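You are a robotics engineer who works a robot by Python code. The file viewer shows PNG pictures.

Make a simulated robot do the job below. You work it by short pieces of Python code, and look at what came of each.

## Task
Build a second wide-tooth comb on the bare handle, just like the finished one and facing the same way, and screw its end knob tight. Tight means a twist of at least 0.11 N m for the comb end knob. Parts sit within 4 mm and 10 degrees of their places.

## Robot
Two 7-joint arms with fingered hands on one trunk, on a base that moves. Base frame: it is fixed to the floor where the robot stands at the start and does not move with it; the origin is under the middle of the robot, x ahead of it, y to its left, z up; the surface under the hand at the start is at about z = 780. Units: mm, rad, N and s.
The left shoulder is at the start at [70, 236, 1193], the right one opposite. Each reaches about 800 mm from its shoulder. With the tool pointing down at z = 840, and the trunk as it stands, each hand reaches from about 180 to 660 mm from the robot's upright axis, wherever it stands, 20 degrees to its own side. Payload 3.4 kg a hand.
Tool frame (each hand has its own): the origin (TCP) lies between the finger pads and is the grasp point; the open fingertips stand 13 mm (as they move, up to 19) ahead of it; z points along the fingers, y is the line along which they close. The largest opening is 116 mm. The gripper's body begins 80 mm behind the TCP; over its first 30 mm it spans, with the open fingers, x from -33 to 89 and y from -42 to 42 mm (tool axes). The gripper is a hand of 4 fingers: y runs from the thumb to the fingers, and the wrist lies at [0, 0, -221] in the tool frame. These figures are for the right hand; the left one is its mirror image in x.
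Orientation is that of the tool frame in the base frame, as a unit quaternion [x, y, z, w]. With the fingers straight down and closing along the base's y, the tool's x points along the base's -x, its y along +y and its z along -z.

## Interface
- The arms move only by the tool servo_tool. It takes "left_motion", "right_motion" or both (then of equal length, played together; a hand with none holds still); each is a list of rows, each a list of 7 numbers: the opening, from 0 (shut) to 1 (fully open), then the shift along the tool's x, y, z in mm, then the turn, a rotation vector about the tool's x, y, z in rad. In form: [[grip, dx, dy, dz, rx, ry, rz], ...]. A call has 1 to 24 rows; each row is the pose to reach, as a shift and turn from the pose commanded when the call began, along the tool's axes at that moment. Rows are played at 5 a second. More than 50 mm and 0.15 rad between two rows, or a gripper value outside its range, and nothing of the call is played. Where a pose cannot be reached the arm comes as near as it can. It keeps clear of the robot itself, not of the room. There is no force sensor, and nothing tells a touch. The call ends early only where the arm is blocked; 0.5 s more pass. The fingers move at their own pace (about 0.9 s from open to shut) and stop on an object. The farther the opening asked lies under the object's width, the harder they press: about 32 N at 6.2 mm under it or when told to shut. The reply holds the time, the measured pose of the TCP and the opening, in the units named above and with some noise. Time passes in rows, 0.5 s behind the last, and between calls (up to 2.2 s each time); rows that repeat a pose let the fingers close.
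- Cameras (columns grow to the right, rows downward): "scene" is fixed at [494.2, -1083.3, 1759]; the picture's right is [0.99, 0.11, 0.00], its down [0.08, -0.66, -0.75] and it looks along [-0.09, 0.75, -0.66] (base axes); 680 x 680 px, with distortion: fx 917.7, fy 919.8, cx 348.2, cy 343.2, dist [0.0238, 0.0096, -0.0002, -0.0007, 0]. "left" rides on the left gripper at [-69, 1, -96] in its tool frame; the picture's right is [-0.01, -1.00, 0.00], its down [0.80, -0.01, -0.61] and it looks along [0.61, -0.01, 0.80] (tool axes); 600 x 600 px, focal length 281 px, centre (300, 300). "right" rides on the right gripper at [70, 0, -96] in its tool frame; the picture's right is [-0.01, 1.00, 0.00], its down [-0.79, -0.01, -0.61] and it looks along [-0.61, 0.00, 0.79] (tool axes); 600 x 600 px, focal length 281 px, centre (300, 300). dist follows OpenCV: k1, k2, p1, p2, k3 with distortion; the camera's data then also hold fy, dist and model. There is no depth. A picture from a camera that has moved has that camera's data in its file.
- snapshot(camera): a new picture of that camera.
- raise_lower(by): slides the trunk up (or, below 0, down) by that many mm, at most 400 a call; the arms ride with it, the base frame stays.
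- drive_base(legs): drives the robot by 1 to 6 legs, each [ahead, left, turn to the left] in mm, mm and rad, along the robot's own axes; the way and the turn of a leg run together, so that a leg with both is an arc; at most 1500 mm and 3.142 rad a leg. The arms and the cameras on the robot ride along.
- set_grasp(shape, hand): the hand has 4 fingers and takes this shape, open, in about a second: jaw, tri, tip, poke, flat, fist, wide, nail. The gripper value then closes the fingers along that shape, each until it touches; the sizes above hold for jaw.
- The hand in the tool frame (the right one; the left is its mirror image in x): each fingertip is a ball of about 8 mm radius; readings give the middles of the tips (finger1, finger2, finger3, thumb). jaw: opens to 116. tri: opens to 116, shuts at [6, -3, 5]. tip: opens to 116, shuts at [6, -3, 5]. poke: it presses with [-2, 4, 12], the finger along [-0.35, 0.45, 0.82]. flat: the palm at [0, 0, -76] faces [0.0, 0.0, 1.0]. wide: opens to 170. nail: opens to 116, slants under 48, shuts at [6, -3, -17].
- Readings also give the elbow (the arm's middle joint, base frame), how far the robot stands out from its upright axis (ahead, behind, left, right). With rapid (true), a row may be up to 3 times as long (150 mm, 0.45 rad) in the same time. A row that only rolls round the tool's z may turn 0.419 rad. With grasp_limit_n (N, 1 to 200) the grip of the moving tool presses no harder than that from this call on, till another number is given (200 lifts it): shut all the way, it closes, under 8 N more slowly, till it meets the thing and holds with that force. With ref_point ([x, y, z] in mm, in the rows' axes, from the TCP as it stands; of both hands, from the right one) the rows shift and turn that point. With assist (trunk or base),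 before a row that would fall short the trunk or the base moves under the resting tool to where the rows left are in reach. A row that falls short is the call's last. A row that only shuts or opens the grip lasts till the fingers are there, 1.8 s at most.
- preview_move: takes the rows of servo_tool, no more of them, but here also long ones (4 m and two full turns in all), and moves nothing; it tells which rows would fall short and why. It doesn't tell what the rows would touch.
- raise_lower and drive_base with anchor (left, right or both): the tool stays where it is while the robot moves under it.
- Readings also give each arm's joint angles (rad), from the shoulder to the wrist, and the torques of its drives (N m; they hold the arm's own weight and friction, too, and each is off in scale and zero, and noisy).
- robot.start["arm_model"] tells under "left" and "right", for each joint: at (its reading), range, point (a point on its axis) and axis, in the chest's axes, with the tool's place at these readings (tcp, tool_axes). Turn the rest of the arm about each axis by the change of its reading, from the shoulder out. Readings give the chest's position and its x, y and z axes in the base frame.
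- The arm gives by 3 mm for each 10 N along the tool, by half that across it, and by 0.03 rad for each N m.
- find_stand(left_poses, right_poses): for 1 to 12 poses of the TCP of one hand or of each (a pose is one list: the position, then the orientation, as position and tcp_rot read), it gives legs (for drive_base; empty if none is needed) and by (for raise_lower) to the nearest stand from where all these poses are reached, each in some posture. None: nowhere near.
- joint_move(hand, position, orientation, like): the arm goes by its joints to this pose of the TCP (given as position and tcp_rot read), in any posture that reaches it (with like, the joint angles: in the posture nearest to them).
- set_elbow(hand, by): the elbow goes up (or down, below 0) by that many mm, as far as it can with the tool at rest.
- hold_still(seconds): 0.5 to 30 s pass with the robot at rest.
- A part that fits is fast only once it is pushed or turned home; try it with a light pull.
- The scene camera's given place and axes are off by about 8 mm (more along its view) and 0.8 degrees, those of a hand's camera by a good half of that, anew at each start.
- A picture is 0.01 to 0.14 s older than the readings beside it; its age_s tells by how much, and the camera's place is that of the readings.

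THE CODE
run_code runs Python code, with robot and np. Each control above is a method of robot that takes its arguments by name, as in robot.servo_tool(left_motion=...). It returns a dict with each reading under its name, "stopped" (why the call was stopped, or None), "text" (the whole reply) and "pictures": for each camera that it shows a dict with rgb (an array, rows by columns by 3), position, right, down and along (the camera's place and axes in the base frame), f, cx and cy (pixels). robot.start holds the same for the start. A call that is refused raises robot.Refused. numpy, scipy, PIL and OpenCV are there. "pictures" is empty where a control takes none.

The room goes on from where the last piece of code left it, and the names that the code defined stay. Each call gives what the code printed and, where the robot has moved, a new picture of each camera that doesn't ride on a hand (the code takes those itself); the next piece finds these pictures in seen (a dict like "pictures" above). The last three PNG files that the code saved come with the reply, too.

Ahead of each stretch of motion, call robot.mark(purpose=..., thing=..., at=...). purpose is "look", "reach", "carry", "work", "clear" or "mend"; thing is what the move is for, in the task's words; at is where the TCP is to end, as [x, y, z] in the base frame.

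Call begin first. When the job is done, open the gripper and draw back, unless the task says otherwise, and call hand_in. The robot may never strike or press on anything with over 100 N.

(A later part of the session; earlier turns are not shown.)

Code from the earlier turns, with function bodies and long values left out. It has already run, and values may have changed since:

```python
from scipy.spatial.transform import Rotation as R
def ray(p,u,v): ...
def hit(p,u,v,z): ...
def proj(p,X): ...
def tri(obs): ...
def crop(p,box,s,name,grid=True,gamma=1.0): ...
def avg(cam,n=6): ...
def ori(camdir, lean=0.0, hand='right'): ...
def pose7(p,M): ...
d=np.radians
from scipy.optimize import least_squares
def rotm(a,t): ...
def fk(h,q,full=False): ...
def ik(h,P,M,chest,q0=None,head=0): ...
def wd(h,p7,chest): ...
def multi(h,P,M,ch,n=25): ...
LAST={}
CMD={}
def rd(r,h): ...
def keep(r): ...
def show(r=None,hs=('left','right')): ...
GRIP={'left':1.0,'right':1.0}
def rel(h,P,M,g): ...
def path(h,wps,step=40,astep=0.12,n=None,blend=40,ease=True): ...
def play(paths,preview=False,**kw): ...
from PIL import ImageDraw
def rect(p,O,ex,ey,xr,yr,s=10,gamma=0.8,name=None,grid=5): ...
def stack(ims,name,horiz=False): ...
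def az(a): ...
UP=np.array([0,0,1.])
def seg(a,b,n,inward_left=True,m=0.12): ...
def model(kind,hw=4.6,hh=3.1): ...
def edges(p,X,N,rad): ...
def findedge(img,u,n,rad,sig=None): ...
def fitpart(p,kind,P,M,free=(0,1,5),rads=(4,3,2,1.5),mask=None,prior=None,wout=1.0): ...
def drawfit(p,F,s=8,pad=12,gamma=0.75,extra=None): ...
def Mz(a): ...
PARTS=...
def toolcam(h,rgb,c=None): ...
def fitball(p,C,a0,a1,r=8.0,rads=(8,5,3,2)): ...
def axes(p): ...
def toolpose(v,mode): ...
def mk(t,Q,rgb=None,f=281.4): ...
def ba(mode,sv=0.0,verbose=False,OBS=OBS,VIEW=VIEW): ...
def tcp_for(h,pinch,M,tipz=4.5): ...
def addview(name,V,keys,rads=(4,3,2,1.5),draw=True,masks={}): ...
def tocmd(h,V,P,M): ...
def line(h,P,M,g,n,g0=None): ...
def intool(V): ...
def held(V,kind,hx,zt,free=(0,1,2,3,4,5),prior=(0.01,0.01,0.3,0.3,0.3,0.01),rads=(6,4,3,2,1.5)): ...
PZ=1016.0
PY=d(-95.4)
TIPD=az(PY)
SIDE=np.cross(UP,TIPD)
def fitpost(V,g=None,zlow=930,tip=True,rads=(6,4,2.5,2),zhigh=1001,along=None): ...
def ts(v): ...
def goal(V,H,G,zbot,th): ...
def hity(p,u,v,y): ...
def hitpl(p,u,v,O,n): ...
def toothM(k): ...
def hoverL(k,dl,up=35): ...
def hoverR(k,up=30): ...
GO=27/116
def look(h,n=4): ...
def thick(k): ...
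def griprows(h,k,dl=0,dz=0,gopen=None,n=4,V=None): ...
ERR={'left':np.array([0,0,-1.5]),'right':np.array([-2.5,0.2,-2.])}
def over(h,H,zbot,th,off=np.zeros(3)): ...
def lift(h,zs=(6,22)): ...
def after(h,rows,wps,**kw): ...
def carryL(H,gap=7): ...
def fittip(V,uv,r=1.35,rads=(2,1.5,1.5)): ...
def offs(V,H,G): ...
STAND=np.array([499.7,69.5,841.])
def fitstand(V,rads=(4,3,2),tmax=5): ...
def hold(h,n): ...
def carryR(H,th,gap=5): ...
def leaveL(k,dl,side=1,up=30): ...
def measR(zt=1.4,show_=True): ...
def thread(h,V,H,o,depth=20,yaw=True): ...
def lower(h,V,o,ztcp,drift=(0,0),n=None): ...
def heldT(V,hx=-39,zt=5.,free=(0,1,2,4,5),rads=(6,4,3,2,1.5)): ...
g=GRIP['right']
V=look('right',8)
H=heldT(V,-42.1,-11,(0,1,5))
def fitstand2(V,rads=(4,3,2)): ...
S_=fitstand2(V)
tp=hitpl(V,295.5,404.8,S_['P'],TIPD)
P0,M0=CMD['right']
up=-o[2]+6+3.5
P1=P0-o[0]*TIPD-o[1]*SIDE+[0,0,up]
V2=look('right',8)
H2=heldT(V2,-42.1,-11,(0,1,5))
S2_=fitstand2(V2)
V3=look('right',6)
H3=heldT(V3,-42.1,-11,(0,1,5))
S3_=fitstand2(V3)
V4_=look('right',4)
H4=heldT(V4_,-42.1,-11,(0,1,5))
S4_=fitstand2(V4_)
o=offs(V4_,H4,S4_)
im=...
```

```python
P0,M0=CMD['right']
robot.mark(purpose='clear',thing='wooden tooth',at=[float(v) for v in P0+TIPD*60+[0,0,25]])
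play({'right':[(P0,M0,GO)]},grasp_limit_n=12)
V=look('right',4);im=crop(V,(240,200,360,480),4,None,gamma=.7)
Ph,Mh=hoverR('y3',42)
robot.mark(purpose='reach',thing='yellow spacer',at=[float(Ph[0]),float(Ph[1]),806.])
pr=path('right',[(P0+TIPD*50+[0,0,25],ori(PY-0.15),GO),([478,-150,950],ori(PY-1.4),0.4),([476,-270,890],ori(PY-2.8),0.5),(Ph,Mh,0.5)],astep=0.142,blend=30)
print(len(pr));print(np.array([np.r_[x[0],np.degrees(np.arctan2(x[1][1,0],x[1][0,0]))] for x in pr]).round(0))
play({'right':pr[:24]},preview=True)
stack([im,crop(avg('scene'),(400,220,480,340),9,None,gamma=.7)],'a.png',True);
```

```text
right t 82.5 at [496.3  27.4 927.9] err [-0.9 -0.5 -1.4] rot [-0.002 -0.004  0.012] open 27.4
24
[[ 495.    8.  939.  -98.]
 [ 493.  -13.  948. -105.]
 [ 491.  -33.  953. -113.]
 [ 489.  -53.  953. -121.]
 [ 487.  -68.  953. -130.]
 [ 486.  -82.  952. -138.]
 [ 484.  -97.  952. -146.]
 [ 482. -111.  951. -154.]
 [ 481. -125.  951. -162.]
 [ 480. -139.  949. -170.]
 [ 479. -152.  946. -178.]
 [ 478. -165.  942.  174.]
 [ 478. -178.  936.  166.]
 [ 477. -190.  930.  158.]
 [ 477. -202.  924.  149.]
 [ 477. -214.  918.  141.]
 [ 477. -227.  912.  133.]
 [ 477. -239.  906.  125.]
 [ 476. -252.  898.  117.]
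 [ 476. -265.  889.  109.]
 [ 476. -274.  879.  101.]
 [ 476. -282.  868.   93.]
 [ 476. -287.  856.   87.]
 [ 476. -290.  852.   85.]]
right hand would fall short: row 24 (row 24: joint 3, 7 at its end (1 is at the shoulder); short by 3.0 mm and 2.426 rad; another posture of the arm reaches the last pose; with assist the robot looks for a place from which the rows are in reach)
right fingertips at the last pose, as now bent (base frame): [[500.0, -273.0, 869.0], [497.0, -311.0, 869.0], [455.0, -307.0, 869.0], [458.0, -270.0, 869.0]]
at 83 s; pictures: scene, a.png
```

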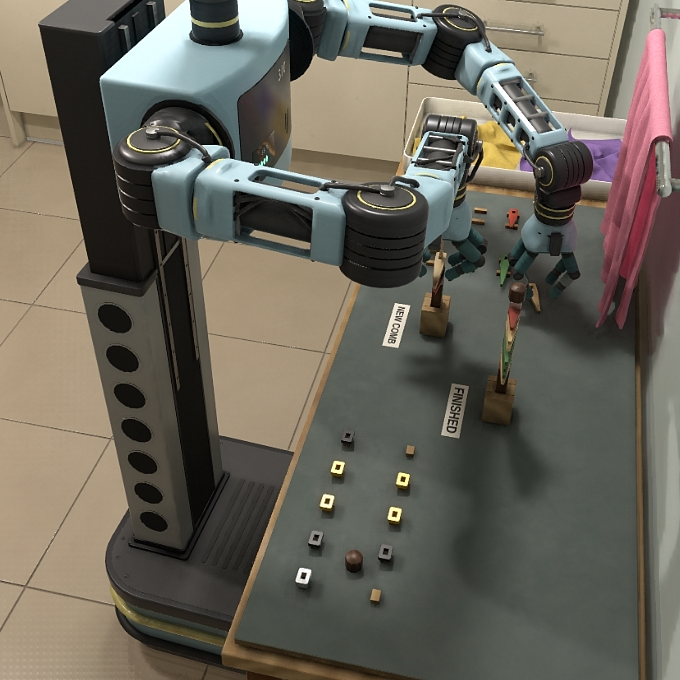

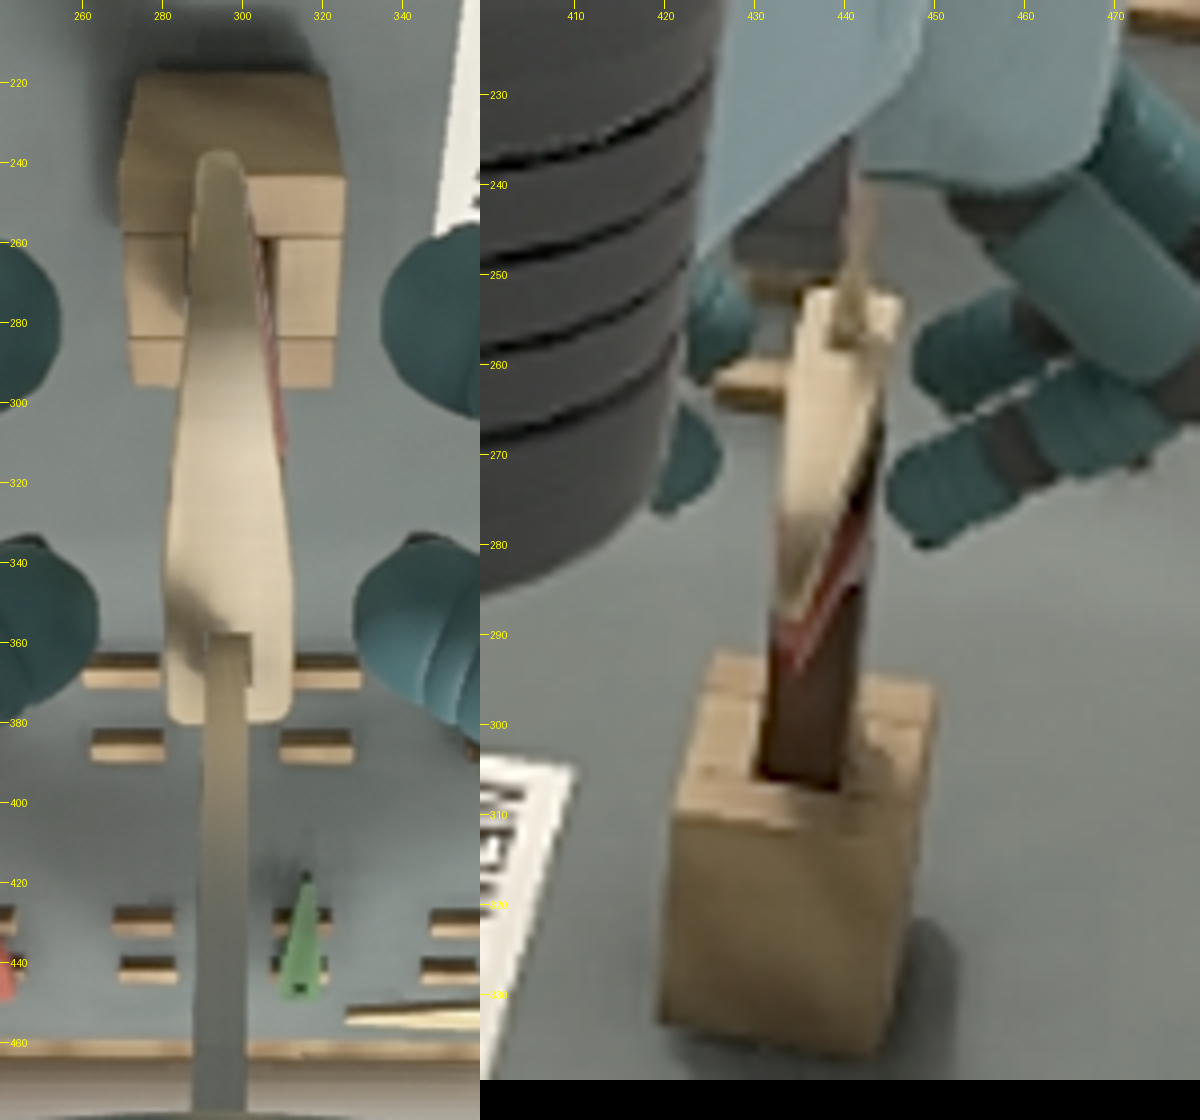

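```python
F=fitpart(V,'w',[499.7,69.5,928],R.from_rotvec(SIDE*0.18).as_matrix()@Mz(PY),free=(0,1,2,4,5),rads=(8,5,3,2),mask=lambda m:(m[:,4]==0));print(F['P'],F['M'][:,0],F['rms'])
def rel(h,P,M,g,prev=None):
    P0,M0=CMD[h];rv=R.from_matrix(M0.T@M).as_rotvec()
    if prev is not None and np.linalg.norm(rv)>2:
        alt=rv*(1-2*np.pi/np.linalg.norm(rv))
        if np.linalg.norm(alt-prev)<np.linalg.norm(rv-prev): rv=alt
    return [float(g)]+list(map(float,M0.T@(P-P0)))+list(map(float,rv))
def rels(h,p):
    out=[];prev=np.zeros(3)
    for x in p: out.append(rel(h,*x,prev));prev=np.array(out[-1][4:])
    return out
def play(paths,preview=False,**kw):
    n=max(len(p) for p in paths.values())
    paths={h:p+[p[-1]]*(n-len(p)) for h,p in paths.items()}
    for i in range(0,n,24):
        a={h+'_motion':rels(h,p[i:i+24]) for h,p in paths.items()}
        if preview:
            t=robot.preview_move(**a)['text'];ok=t.startswith('every row');print(t.split('\n')[0]);return ok
        r=keep(robot.servo_tool(**a,**kw))
        for h,p in paths.items():
            x=p[i:i+24][-1];CMD[h]=(x[0],x[1]);GRIP[h]=x[2]
        if r['stopped']:
            print('STOPPED',r['stopped']);print(r['text']);raise RuntimeError('stopped')
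    for h in paths:
        P,M=rd(r,h);print(h,'t',r['t'],'at',P,'err',(P-CMD[h][0]).round(1),'rot',(R.from_matrix(M@CMD[h][1].T).as_rotvec()).round(3),'open',r[h+'_opening'])
    return r
if play({'right':pr},preview=True):
    play({'right':pr})
    keep(robot.set_grasp(shape='tip',hand='right'));GRIP['right']=1.0
    keep(robot.set_grasp(shape='nail',hand='left'));GRIP['left']=1.0
    show()
    crop(avg('scene'),(400,220,480,340),9,'a.png',gamma=.7)
```

```text
[499.841  70.419 929.048] [-0.073 -0.968 -0.238] 0.5743596161665508
every row is in reach
right t 88.3 at [ 477.2 -291.2  850.1] err [ 1.1 -1.3 -1.6] rot [ 0.003 -0.006  0.011] open 57.9
t 90.1 stopped None
  left [667.6, 153.7, 833.3] [0.764, -0.645, -0.001, -0.001] open 114.3 tips [[-19.0, 64.7, 4.6], [19.0, 65.0, 4.7], [19.0, -64.7, 5.1], [-19.3, -65.0, 5.1]]
     q [1.314, 0.663, -1.646, 1.473, -1.756, 1.321, 1.159] tq [13.36, 1.13, 5.26, 1.17, -0.14, -0.09, -0.06] elbow [480.4, 381.3, 1134.5]
  right [475.8, -290.4, 851.1] [0.736, 0.677, 0.003, 0.001] open 115.7 tips [[18.9, 66.1, 5.6], [-18.9, 65.5, 5.0], [-18.9, -65.8, 4.7], [19.5, -65.8, 5.1]]
     q [1.447, 1.239, -1.845, 2.07, 1.335, -1.243, 0.81] tq [7.55, 1.2, 4.55, 1.12, 0.03, 0.13, -0.1] elbow [242.0, -459.4, 1175.5]
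at 90 s; pictures: scene, a.png
```

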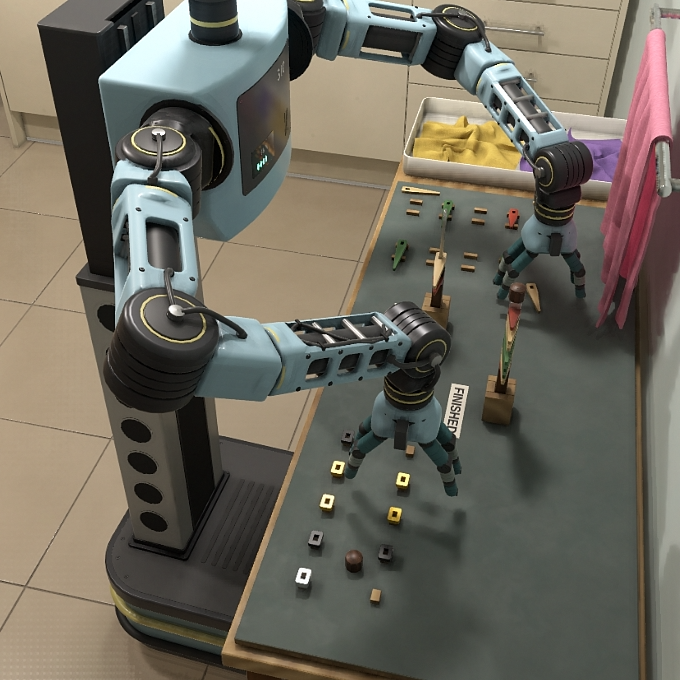

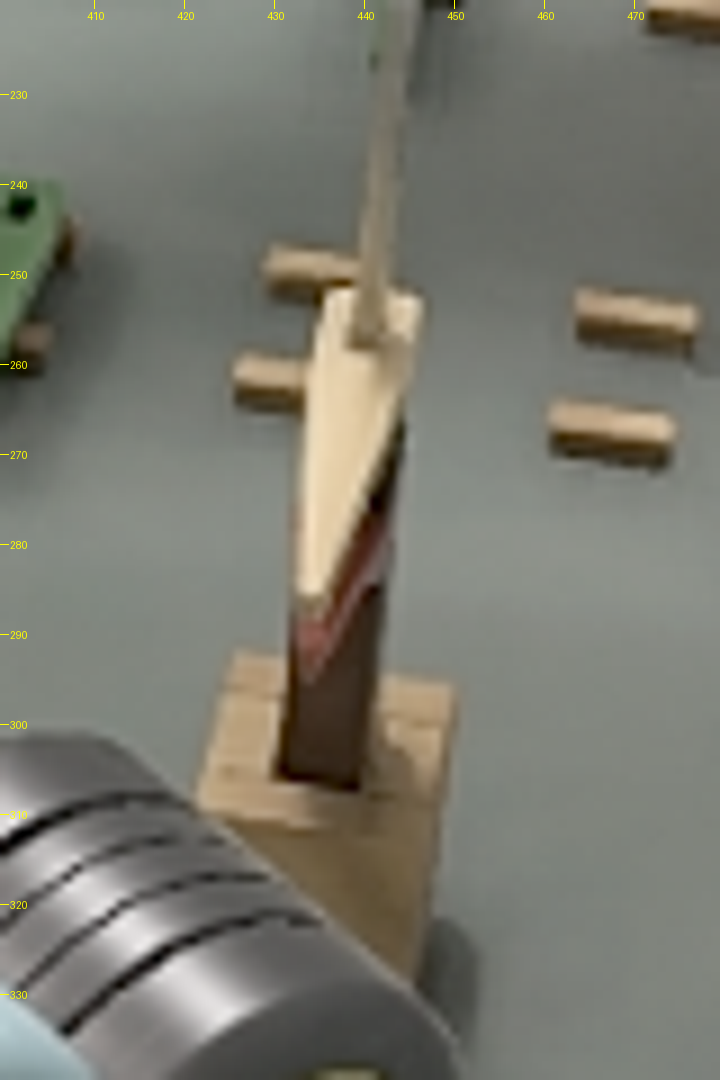

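```python
def nailrows(k,dl=22.5,n=5,V=None,mask=None):
    V=V or look('left',6);kind,P,yaw=PARTS[k]
    F=fitpart(V,kind,P,Mz(d(yaw)),rads=(6,4,3,2),mask=mask);Fz=fitpart(V,kind,F['P'],F['M'],free=(0,1,2,5),rads=(2,1.5),mask=mask)
    print(k,'seen',(F['P']-P).round(1),'z by size %.1f yaw %.1f rms %.2f'%(Fz['P'][2],F['yaw'],F['rms']))
    z=0.5*(Fz['P'][2]+P[2]);F=fitpart(V,kind,hit(V,*F['uv'],z),F['M'],rads=(2,1.5),mask=mask)
    a=d(F['yaw']);M=ori(a+np.pi,0,'left');Pt=F['P']+az(a)*(dl+19);Pt[2]=z-13.0
    Pc,Mc=tocmd('left',V,Pt,M);g=26/116
    P0,M0=CMD['left'];rows=line('left',Pc+[0,0,3],Mc,g,n);rows=[(p,m,min(gg,max(g,GRIP['left']-0.3*(i+1)))) for i,(p,m,gg) in enumerate(rows)]
    return rows+[(Pc,Mc,g),(Pc,Mc,g)],F,V
rl,Fl,VL=nailrows('wH',n=6)
rr,Fr,VR=griprows('right','y3',gopen=GO,n=6)
rr=[(p,m,min(gg,max(GO,1-0.3*(i+1)))) for i,(p,m,gg) in enumerate(rr)]
play({'left':rl,'right':rr},grasp_limit_n=12);show()
P0,M0=CMD['left']
robot.mark(purpose='reach',thing='wooden tooth',at=[float(v) for v in P0])
play({'left':[(P0,M0,0.0)]*4},grasp_limit_n=5);show(hs=['left'])
def heldN(V,hx=41.5,zt=-12.5,free=(0,1,2,4,5),rads=(6,4,3,2,1.5)):
    M=np.stack([[1,0,0],np.cross([0,0,-1],[1,0,0]),[0,0,-1]],1).astype(float);fx=hx-19
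    msk=lambda m:~((m[:,4]==0)&(((m[:,0]-fx>-7)&(m[:,0]-fx<13))|((m[:,0]-fx-38>-7))))
    return fitpart(intool(V),'w',[-hx,0,zt],M,free=free,prior=[(0.01,0.01,0.3,0.3,0.3,0.01)[i] for i in free],rads=rads,mask=msk)
VL=look('left');VR=look('right');HL=heldN(VL);HR=held(VR,'s',19,1.2,(0,1,5))
for H in (HL,HR):print(H['P'],H['M'][:,0],H['rms'])
stack([crop(VL,(230,130,370,390),5,None,gamma=.7),drawfit(intool(VR),HR,6,pad=40)],'a.png',True);
```

```text
wH seen [0.6 1.1 0. ] z by size 797.1 yaw -79.8 rms 0.27
y3 seen [-1.1  0.6  0. ] yaw -95.5 rms 0.24
left t 93.9 at [667.8 149.3 783.6] err [ 1.2 -0.6  1.2] rot [ 0.001  0.001 -0.007] open 26.0
right t 93.9 at [ 476.2 -289.2  806.2] err [ 1.4 -0.4 -1.4] rot [-0.001 -0.007  0.007] open 11.0
t 93.9 stopped None
  left [667.8, 149.3, 783.6] [0.767, -0.642, 0.0, 0.001] open 26.0 tips [[-19.6, 21.4, -17.6], [19.0, 21.8, -17.0], [19.0, -21.3, -17.6], [-19.1, -21.0, -16.9]]
     q [1.23, 0.604, -1.669, 1.358, -1.794, 1.227, 1.134] tq [11.23, 2.22, 3.48, 1.53, -0.15, 0.06, -0.03] elbow [476.0, 369.4, 1114.8]
  right [476.2, -289.2, 806.2] [0.742, 0.671, -0.001, 0.002] open 11.0 tips [[18.9, 12.9, 4.8], [-19.8, 6.5, 2.6], [-19.0, -5.5, 2.4], [19.3, -14.3, 4.4]]
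     q [1.354, 1.173, -1.876, 1.99, 1.264, -1.155, 0.848] tq [7.99, 1.64, 4.12, 1.09, 0.03, 0.08, -0.05] elbow [254.3, -452.4, 1159.2]
left t 95.6 at [667.6 151.8 781.7] err [ 1.   1.9 -0.7] rot [-0.     0.002 -0.007] open 7.0
t 95.6 stopped None
  left [667.6, 151.8, 781.7] [0.767, -0.642, 0.0, 0.002] open 7.0 tips [[-19.5, 11.8, -19.4], [20.1, 7.9, -19.3], [18.7, -6.3, -18.3], [-18.8, -11.8, -18.1]]
     q [1.229, 0.606, -1.669, 1.358, -1.792, 1.225, 1.131] tq [12.0, 1.61, 3.92, 1.41, 0.0, 0.04, 0.03] elbow [477.5, 368.7, 1112.9]
[-41.598   0.137 -14.273] [ 1.    -0.    -0.008] 0.5277998333838992
[18.152 -1.371  1.2  ] [-1.     0.012  0.   ] 0.3056093454280815
at 96 s; pictures: scene, a.png
```

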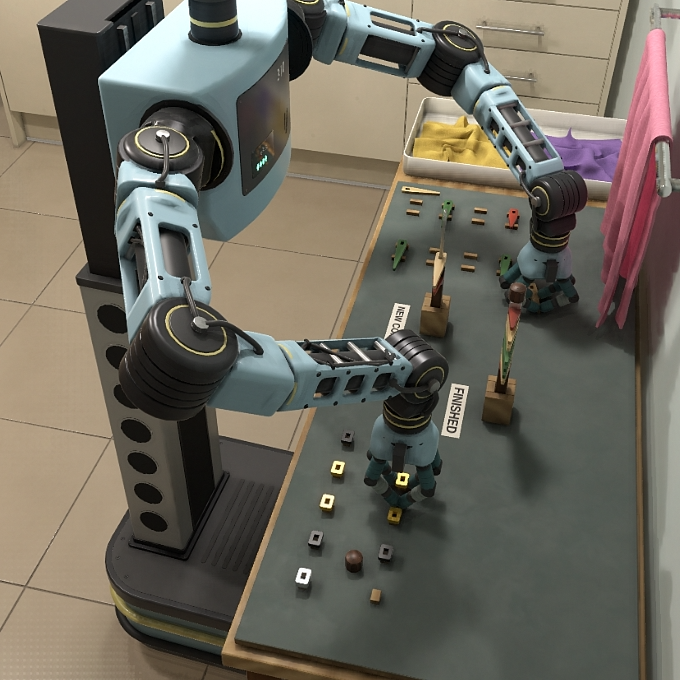

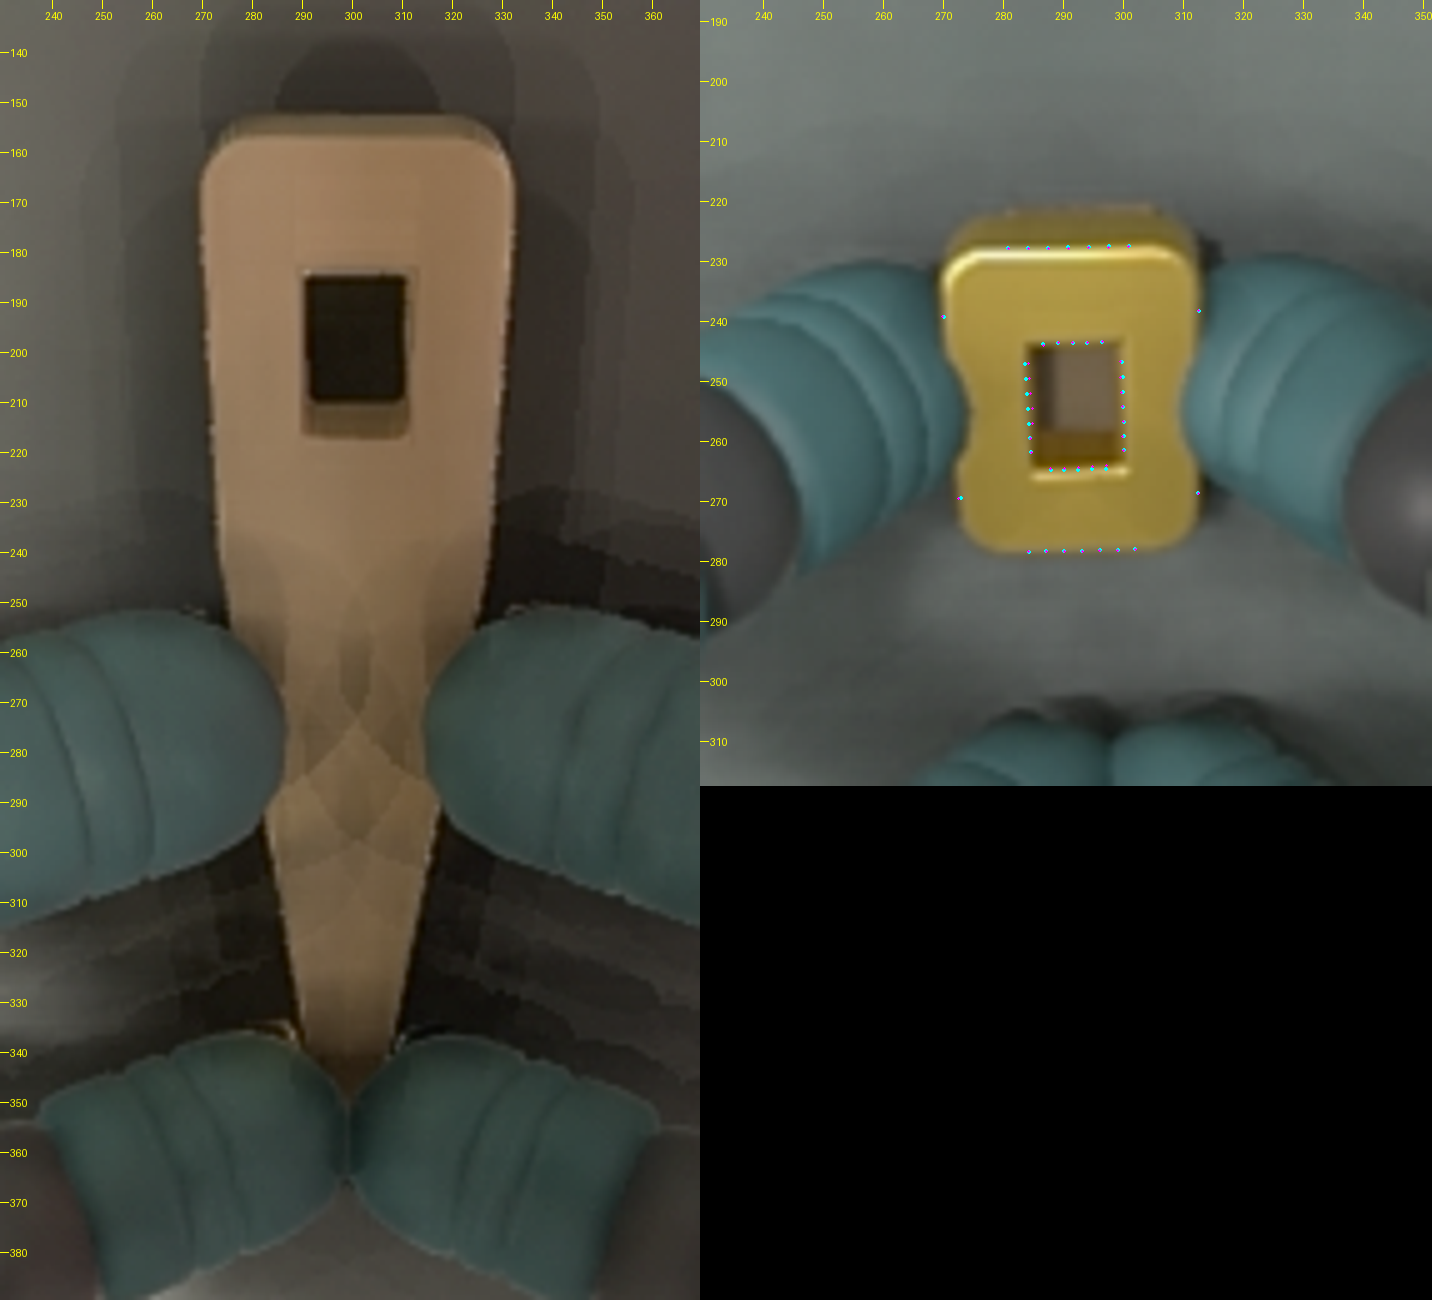

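```python
HR['P'][1]=-0.5   # the fingers centre themselves once the spacer is off its pedestal
pr,Pt=carryR(HR,6)
robot.mark(purpose='carry',thing='yellow spacer',at=[float(Pt[0]),float(Pt[1]),947.])
play({'right':pr,'left':lift('left',(3,9,16,20))})
VL=look('left');HL=heldN(VL);print(HL['P'],HL['M'][:,0],HL['rms'],LAST['left_fingertips'])
crop(VL,(230,130,370,390),4,'b.png',gamma=.7)
V,H,S_,G=measR(1.2)
```

```text
right t 100.1 at [ 497.4   50.7 1030. ] err [-2.8  0.   0.3] rot [-0.002 -0.007  0.007] open 11.0
left t 100.1 at [668.9 150.  803.5] err [2.3 0.1 1.1] rot [-0.002  0.004 -0.007] open 4.2
[-41.345  -0.324 -10.557] [1.    0.004 0.003] 0.39782648718957797 [[-19.6, 10.3, -17.2], [19.2, 6.9, -19.8], [19.3, -7.2, -18.3], [-18.3, -10.3, -18.0]]
held [18.22 -1.29  1.2 ] yaw 0.008 rms 0.30 | off stand [ -0.1   -1.09 187.71] off shaft [-0.1  -0.9  12.71]
at 100 s; pictures: scene, b.png, a.png
```

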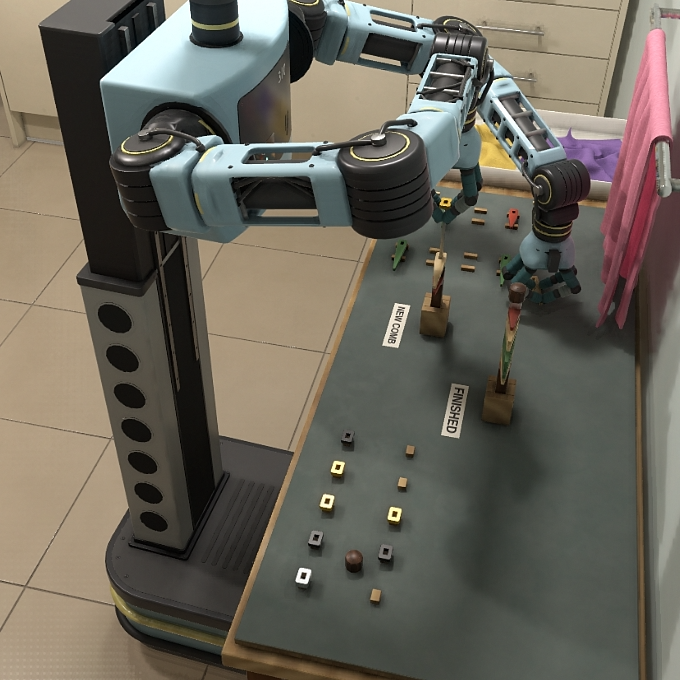

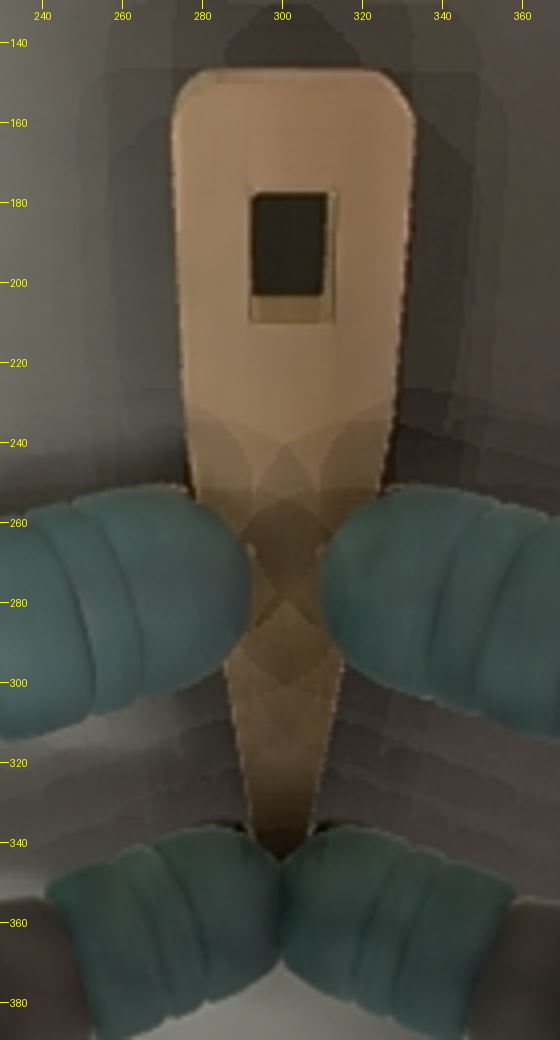

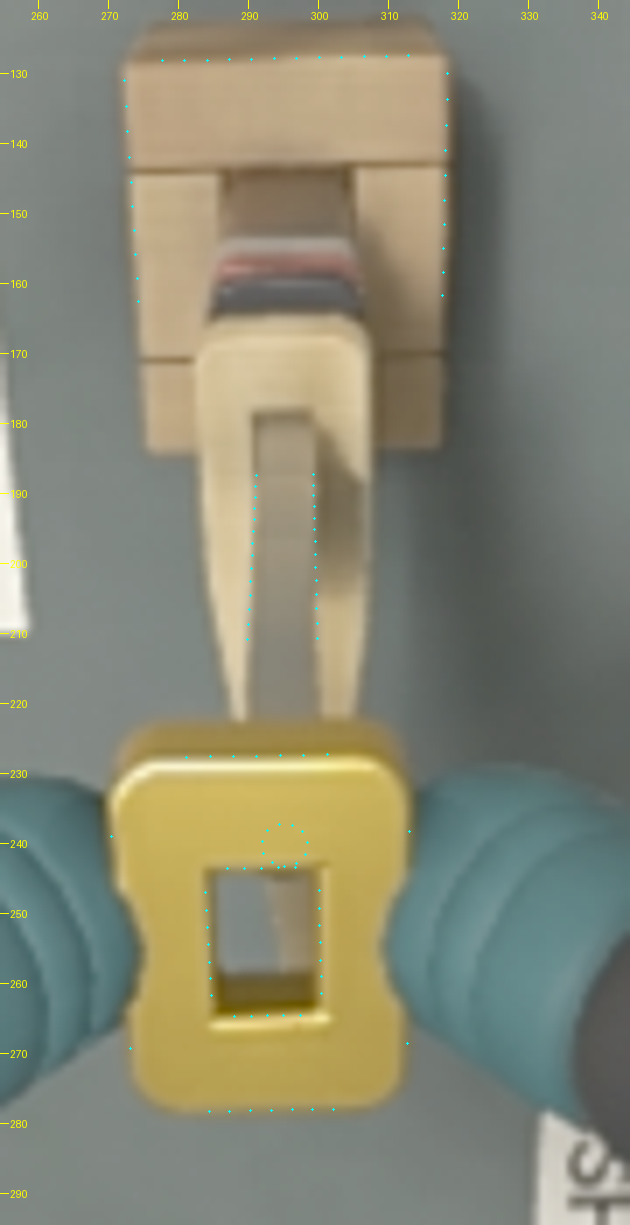

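```python
def insertR(V,H,o,zt,ztcp,drift=(0.6,1.1),release=True,depth=(1.5,4.5,9,14,20)):
    play({'right':thread('right',V,H,(o[0]-0.5,o[1]+0.15),depth=list(depth))})
    V2=look('right');H2=held(V2,'s',H['P'][0],zt,(0,1,5),rads=(4,3,2,1.5));o2=offs(V2,H2,fitstand(V2));sh=np.linalg.norm(H2['uv']-H['uv'])
    print('shift px %.1f'%sh,'rms %.2f'%H2['rms'],'off',o2);im=crop(V2,(255,130,345,300),5,None,gamma=.65)
    if sh>2.0: im.save('a.png');print('SHIFTED');return False
    f=min(1,(V2['tool'][0][2]-ztcp)/60)
    rows=lower('right',V2,o2,ztcp,(drift[0]*f,drift[1]*f))
    if release: rows+=[rows[-1],(rows[-1][0],rows[-1][1],GO)]
    play({'right':rows})
    V3=look('right');stack([im,crop(V3,(245,150,345,320),5,None,gamma=.65),crop(avg('scene'),(410,215,470,320),8,None,gamma=.7)],'a.png',True)
    return V3
V3=insertR(V,H,(-0.1,-1.0),1.2,946)
```

```text
right t 101.6 at [ 499.6   50.3 1008. ] err [-1.4  0.3 -1.7] rot [-0.003 -0.006  0.007] open 11.0
shift px 0.0 rms 0.54 off [  0.13   0.21 165.94]
right t 104.2 at [499.3  49.5 946.7] err [-0.4 -1.4 -0.8] rot [ 0.001 -0.004  0.007] open 27.1
at 104 s; pictures: scene, a.png
```

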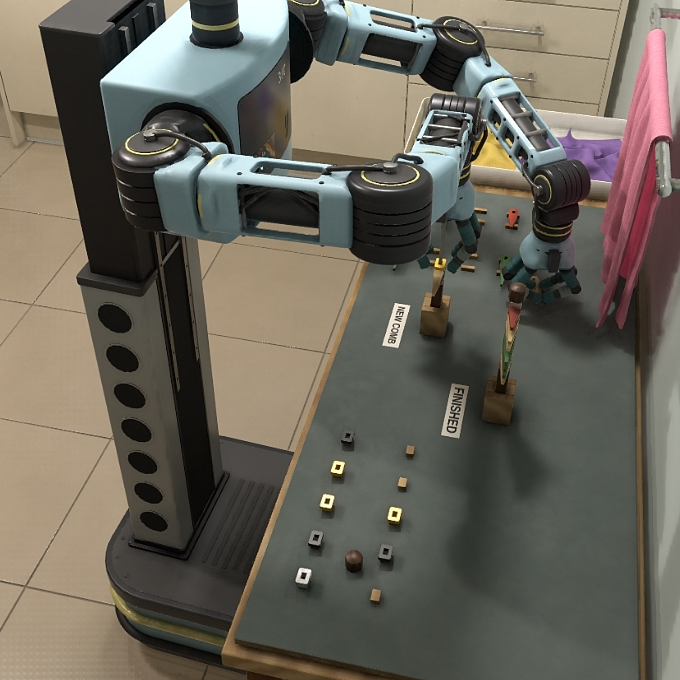

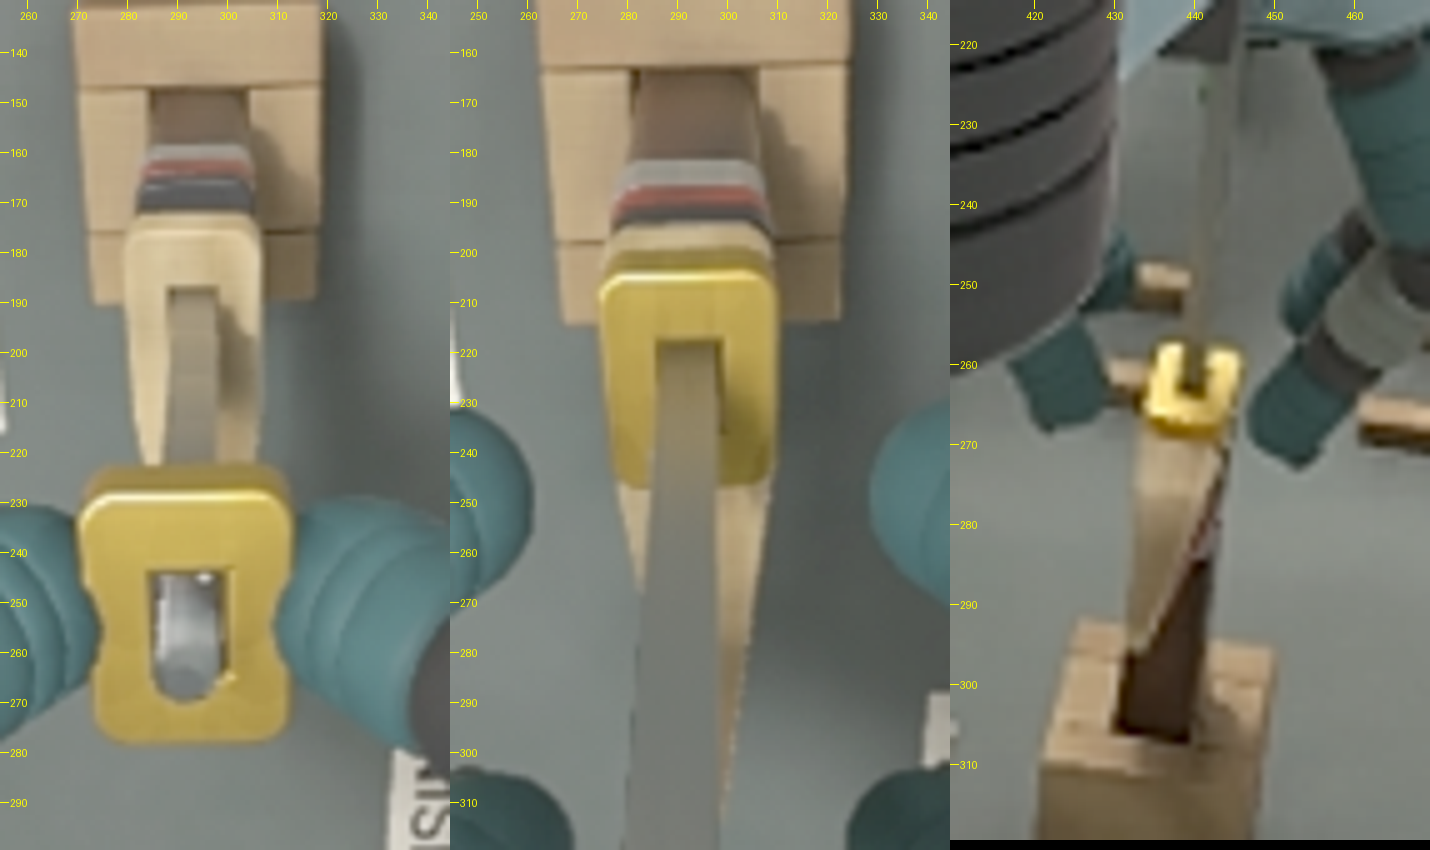

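```python
def leaveR(k,up=30,rise=15):
    P0,M0=CMD['right'];Ph,Mh=hoverR(k,up);Ph=Ph-np.array([0.8,-0.8,-1.3])
    return path('right',[(P0+TIPD*75+[0,0,rise],M0,GO),(Ph+[0,30,50],Mh,GO),(Ph,Mh,GO)],step=34),Ph
def carryL(H,gap=6,lifted=False,step=40):
    Pt,Mt=over('left',H,PZ+gap,6);P0,M0=CMD['left'];g=GRIP['left']
    dirn=(P0-Pt)*[1,1,0];L=np.linalg.norm(dirn);dirn/=L
    a=Pt+dirn*min(130,L-40)+[0,0,18];w=[(P0+[0,0,70],M0,g),(a,Mt,g),(Pt+dirn*12+[0,0,16],Mt,g),(Pt,Mt,g)]
    return (path('left',w,blend=35,step=step) if lifted else after('left',lift('left'),w,blend=35,step=step)),Pt
def measL(fit,**kw):
    V=look('left',6);H=fit(V);S_=fitstand(V,rads=(6,4,2));uv=proj(V,np.r_[S_['P'][:2],PZ])[0];G=fittip(V,uv,rads=(2.5,2,1.5))
    print('held',H['P'].round(2),H['M'][:,0].round(3),'rms %.2f'%H['rms'],'| off stand',offs(V,H,S_),'off tip',offs(V,H,G),'r %.2f'%G['r'])
    box=(262,80,342,250);im=crop(V,box,7,None,gamma=.65);dr=ImageDraw.Draw(im)
    for U in (H['u'],S_['u'],G['u'][::2]):
        for q in U:
            x,y=(q-box[:2]+0.5)*7;dr.ellipse([x-1,y-1,x+1,y+1],fill=(0,255,255))
    im.save('a.png');return V,H,S_,G
VL=look('left');HL=heldN(VL,41.4,-10.6);print(HL['P'],HL['M'][:,0])
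pr,Ph=leaveR('y4');pl,Pt=carryL(HL,lifted=True,step=30)
robot.mark(purpose='carry',thing='wooden tooth',at=[float(Pt[0]),float(Pt[1]),916.])
for a,b in zip(pl+[pl[-1]]*9,pr+[pr[-1]]*4):print(a[0].round(0),b[0].round(0))
if play({'left':pl,'right':pr},preview=True):
    play({'left':pl,'right':pr})
    V,H,S_,G=measL(lambda V:heldN(V,41.4,-10.6))
```

```text
[-41.325  -0.334 -10.526] [1.    0.004 0.003]
[667. 150. 818.] [498.  33. 951.]
[666. 150. 847.] [495.   2. 957.]
[663. 147. 875.] [492. -29. 958.]
[655. 141. 901.] [490. -61. 953.]
[644. 134. 927.] [487. -93. 946.]
[634. 126. 953.] [ 485. -124.  938.]
[623. 119. 979.] [ 482. -155.  931.]
[ 613.  111. 1005.] [ 480. -187.  923.]
[ 600.  102. 1025.] [ 477. -218.  915.]
[ 581.   88. 1035.] [ 475. -250.  908.]
[ 558.   72. 1035.] [ 473. -281.  900.]
[ 535.   55. 1035.] [ 470. -312.  888.]
[ 508.   35. 1032.] [ 470. -332.  868.]
[ 499.   29. 1025.] [ 470. -344.  849.]
[ 495.   26. 1018.] [ 470. -349.  841.]
[ 495.   26. 1018.] [ 470. -349.  841.]
[ 495.   26. 1018.] [ 470. -349.  841.]
[ 495.   26. 1018.] [ 470. -349.  841.]
[ 495.   26. 1018.] [ 470. -349.  841.]
every row is in reach
left t 108.5 at [ 495.4   26.8 1018.6] err [0.6 1.2 0.4] rot [ 0.    -0.003  0.001] open 3.6
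right t 108.5 at [ 471.6 -349.3  840.8] err [ 2.  -0.4 -0.2] rot [-0.004 -0.001  0.002] open 27.3
held [-42.09  -0.2   -9.43] [ 1.    -0.002  0.021] rms 0.28 | off stand [  0.9   -0.89 186.69] off tip [ 0.37 -0.7  11.69] r 1.53
at 108 s; pictures: scene, a.png
```

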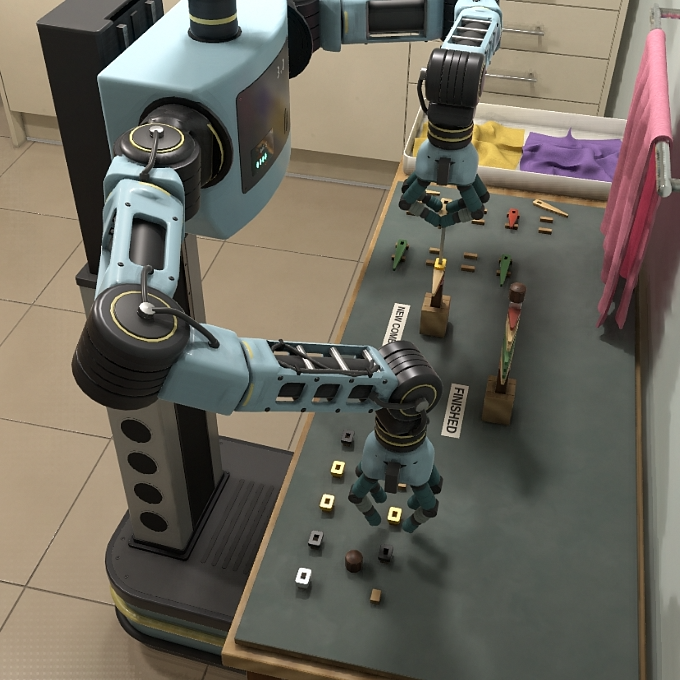

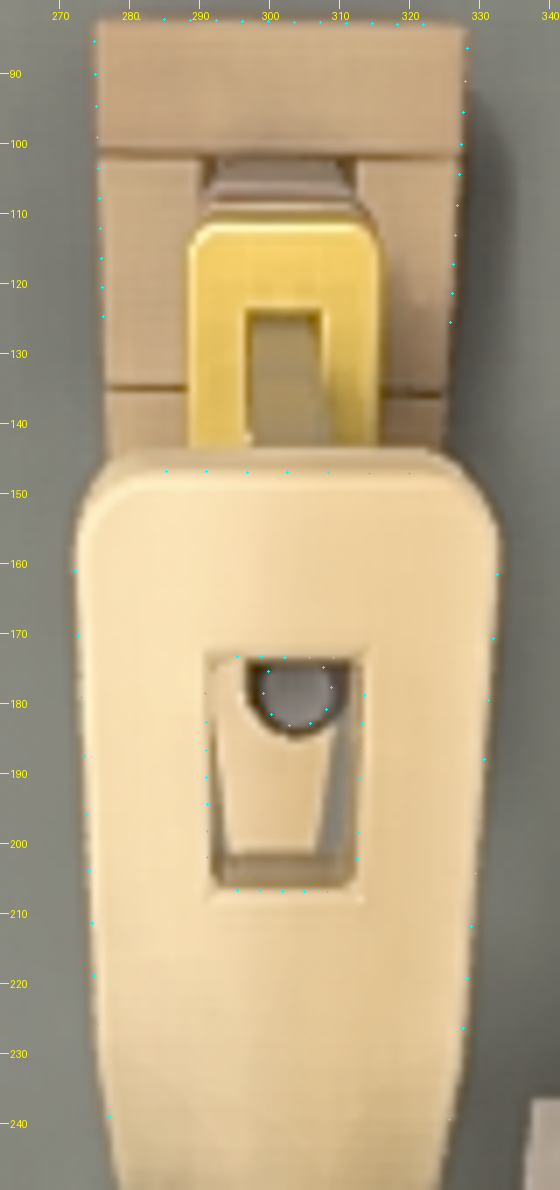

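```python
def insertL(V,H,o,fit,ztcp,drift=(-0.8,-0.2),depth=(1.5,4.5,9,14,20,27),extra=None):
    play({'left':thread('left',V,H,(o[0]+0.3,o[1]+0.1),depth=list(depth))})
    V2=look('left');H2=fit(V2);o2=offs(V2,H2,fitstand(V2));sh=np.linalg.norm(H2['uv']-H['uv'])
    print('shift px %.1f'%sh,'rms %.2f'%H2['rms'],H2['P'].round(1),'off',o2);im=crop(V2,(255,90,345,300),4,None,gamma=.65)
    if sh>3.0: im.save('a.png');print('SHIFTED');return False
    f=min(1,(V2['tool'][0][2]-ztcp)/70)
    rows=lower('left',V2,o2,ztcp,(drift[0]*f,drift[1]*f))
    rows+=[rows[-1],(rows[-1][0],rows[-1][1],GO)]
    play({'left':rows})
    V3=look('left');stack([im,crop(V3,(245,100,355,310),4,None,gamma=.65),crop(avg('scene'),(410,215,470,320),8,None,gamma=.7)],'a.png',True)
    return V3
H['P'][2]=-10
V3=insertL(V,H,(0.6,-0.7),lambda V:heldN(V,42,-9.8,(0,1,5)),916)
```

```text
left t 110.1 at [496.6  27.6 990. ] err [ 1.2  1.1 -1.2] rot [ 0.    -0.003  0.001] open 3.8
shift px 0.2 rms 0.40 [-42.1  -0.2  -9.8] off [ -0.29  -0.06 158.98]
left t 112.8 at [497.1  25.8 918.1] err [1.5 0.4 1.2] rot [ 0.    -0.003  0.001] open 26.3
at 113 s; pictures: scene, a.png
```

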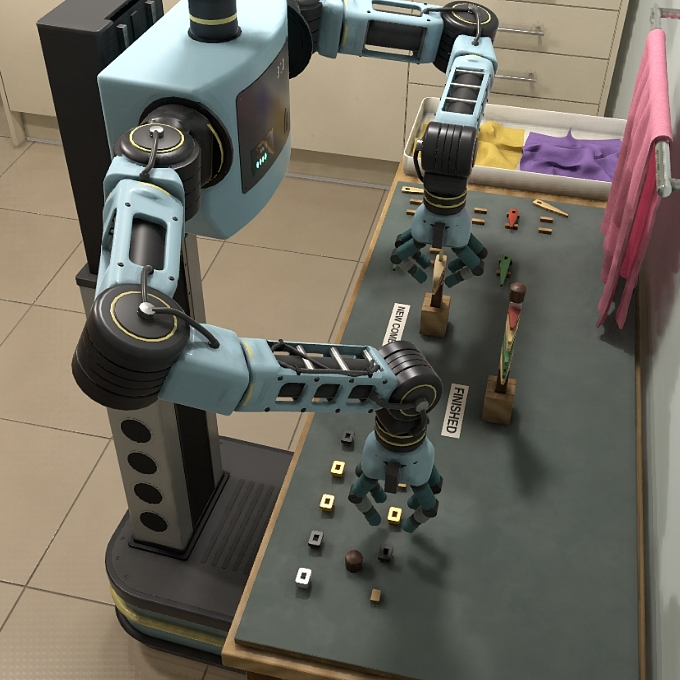

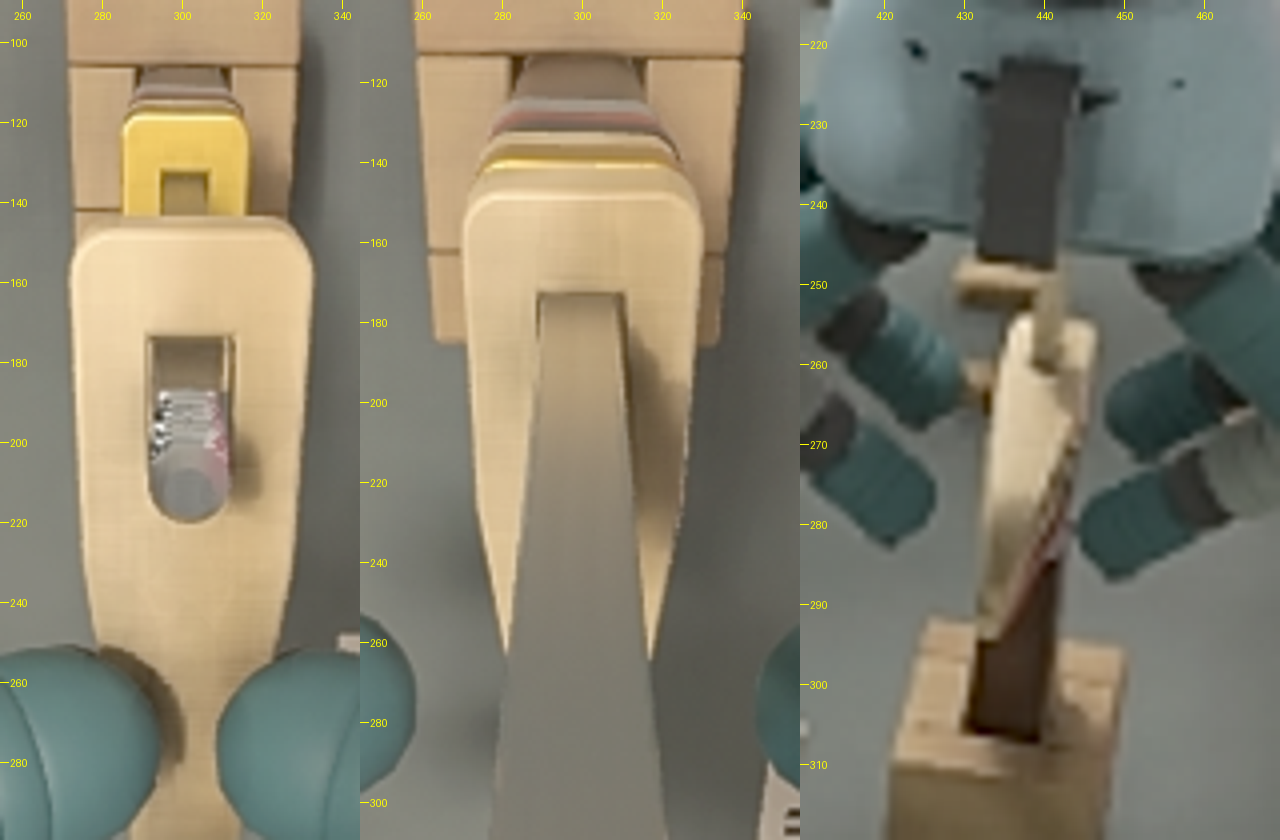

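```python
NZ=-17.4
def hoverN(k,dl,up=30):
    kind,P,yaw=PARTS[k];M=toothM(k);return tcp_for('left',P+az(d(yaw))*dl+[0,0,up],M,NZ)-np.array([0.8,1,0]),M
def leaveN(k,dl,up=30,astep=0.13):
    P0,M0=CMD['left'];Ph,Mh=hoverN(k,dl,up);dirn=(Ph-P0)*[1,1,0];dirn/=np.linalg.norm(dirn);top=np.array([P0[0],P0[1],1030.])+TIPD*3
    return path('left',[(top,M0,GO),(top+dirn*110,M0,GO),(Ph+[0,0,45]-dirn*15,Mh,GO),(Ph,Mh,GO)],blend=22,step=40,astep=astep),Ph
def gripR(k,dz=0.3):
    rr,Fr,VR=griprows('right',k,dz=dz);return rr
robot.mark(purpose='reach',thing='yellow spacer',at=[470.,-350.,806.])
play({'right':gripR('y4')},grasp_limit_n=12)
VR=look('right');HR=held(VR,'s',19,1.2,(0,1,5));print(HR['P'],HR['rms'],LAST['right_fingertips'])
ERR['right']=np.array([-2.3,0.1,-1.])
pl,Ph=leaveN('gF',20);pr,Pt=carryR(HR,6)
robot.mark(purpose='carry',thing='yellow spacer',at=[float(Pt[0]),float(Pt[1]),947.])
for a,b in zip(pl+[pl[-1]]*9,pr):print(a[0].round(0),b[0].round(0))
if play({'left':pl,'right':pr},preview=True):
    play({'left':pl,'right':pr})
    V,H,S_,G=measR(1.2)
```

```text
y4 seen [-0.7 -0.   0. ] yaw -95.5 rms 0.26
right t 115.2 at [ 471.  -349.7  807.2] err [ 3.4 -0.8  0.3] rot [0.002 0.    0.008] open 11.4
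[19.578 -0.688  1.2  ] 0.40831615233930313 [[18.1, 13.0, 3.8], [-19.7, 5.9, 2.3], [-18.3, -6.0, 2.5], [19.3, -14.8, 3.9]]
[496.  25. 937.] [ 468. -349.  813.]
[495.  24. 974.] [ 468. -349.  829.]
[ 495.   23. 1011.] [ 468. -343.  849.]
[ 489.   40. 1030.] [ 470. -325.  879.]
[ 478.   75. 1030.] [ 472. -293.  903.]
[ 466.  110. 1030.] [ 475. -261.  924.]
[ 457.  137. 1013.] [ 478. -228.  945.]
[451. 155. 981.] [ 480. -196.  966.]
[445. 173. 949.] [ 483. -163.  987.]
[439. 191. 917.] [ 486. -131. 1008.]
[434. 210. 886.] [ 488.  -98. 1029.]
[428. 225. 853.] [ 491.  -63. 1040.]
[426. 234. 828.] [ 495.  -24. 1040.]
[424. 237. 818.] [ 498.   20. 1039.]
[424. 237. 818.] [ 500.   42. 1035.]
[424. 237. 818.] [ 501.   49. 1029.]
left hand would fall short: row 10, 11, 12 (row 10: joint 4 at its end (1 is at the shoulder); short by 37.0 mm and 0.0 rad; another posture of the arm reaches the last pose; with assist the robot looks for a place from which the rows are in reach)
at 115 s; pictures: scene
```

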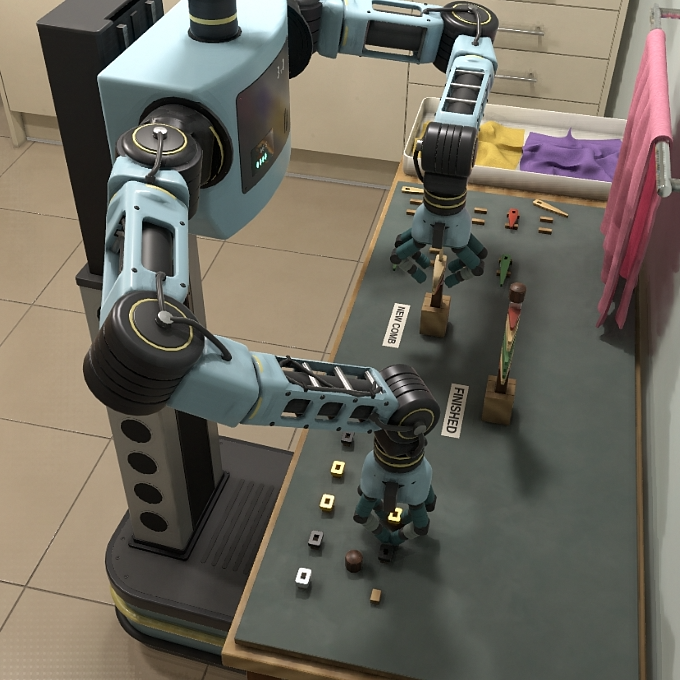

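```python
P0,M0=CMD['left'];Ph,Mh=hoverN('gF',20,22);top=np.array([P0[0],P0[1],1030.])+TIPD*3
pl=path('left',[(top,M0,GO),([510,145,1030],M0,GO),([485,232,865],Mh,GO),(Ph,Mh,GO)],blend=22,step=40)
if play({'left':pl,'right':pr},preview=True):
    play({'left':pl,'right':pr})
    V,H,S_,G=measR(1.2)
```

```text
every row is in reach
left t 119.7 at [425.1 238.  809. ] err [ 0.6  1.1 -0.5] rot [-0.006  0.     0.   ] open 26.5
right t 119.7 at [ 499.7   48.8 1026.9] err [-1.  -0.5 -2.3] rot [-0.    -0.003  0.005] open 11.1
held [19.64 -0.41  1.2 ] yaw -0.0 rms 0.32 | off stand [ -0.33   1.9  185.07] off shaft [-0.33  1.53 10.07]
at 120 s; pictures: scene, a.png
```

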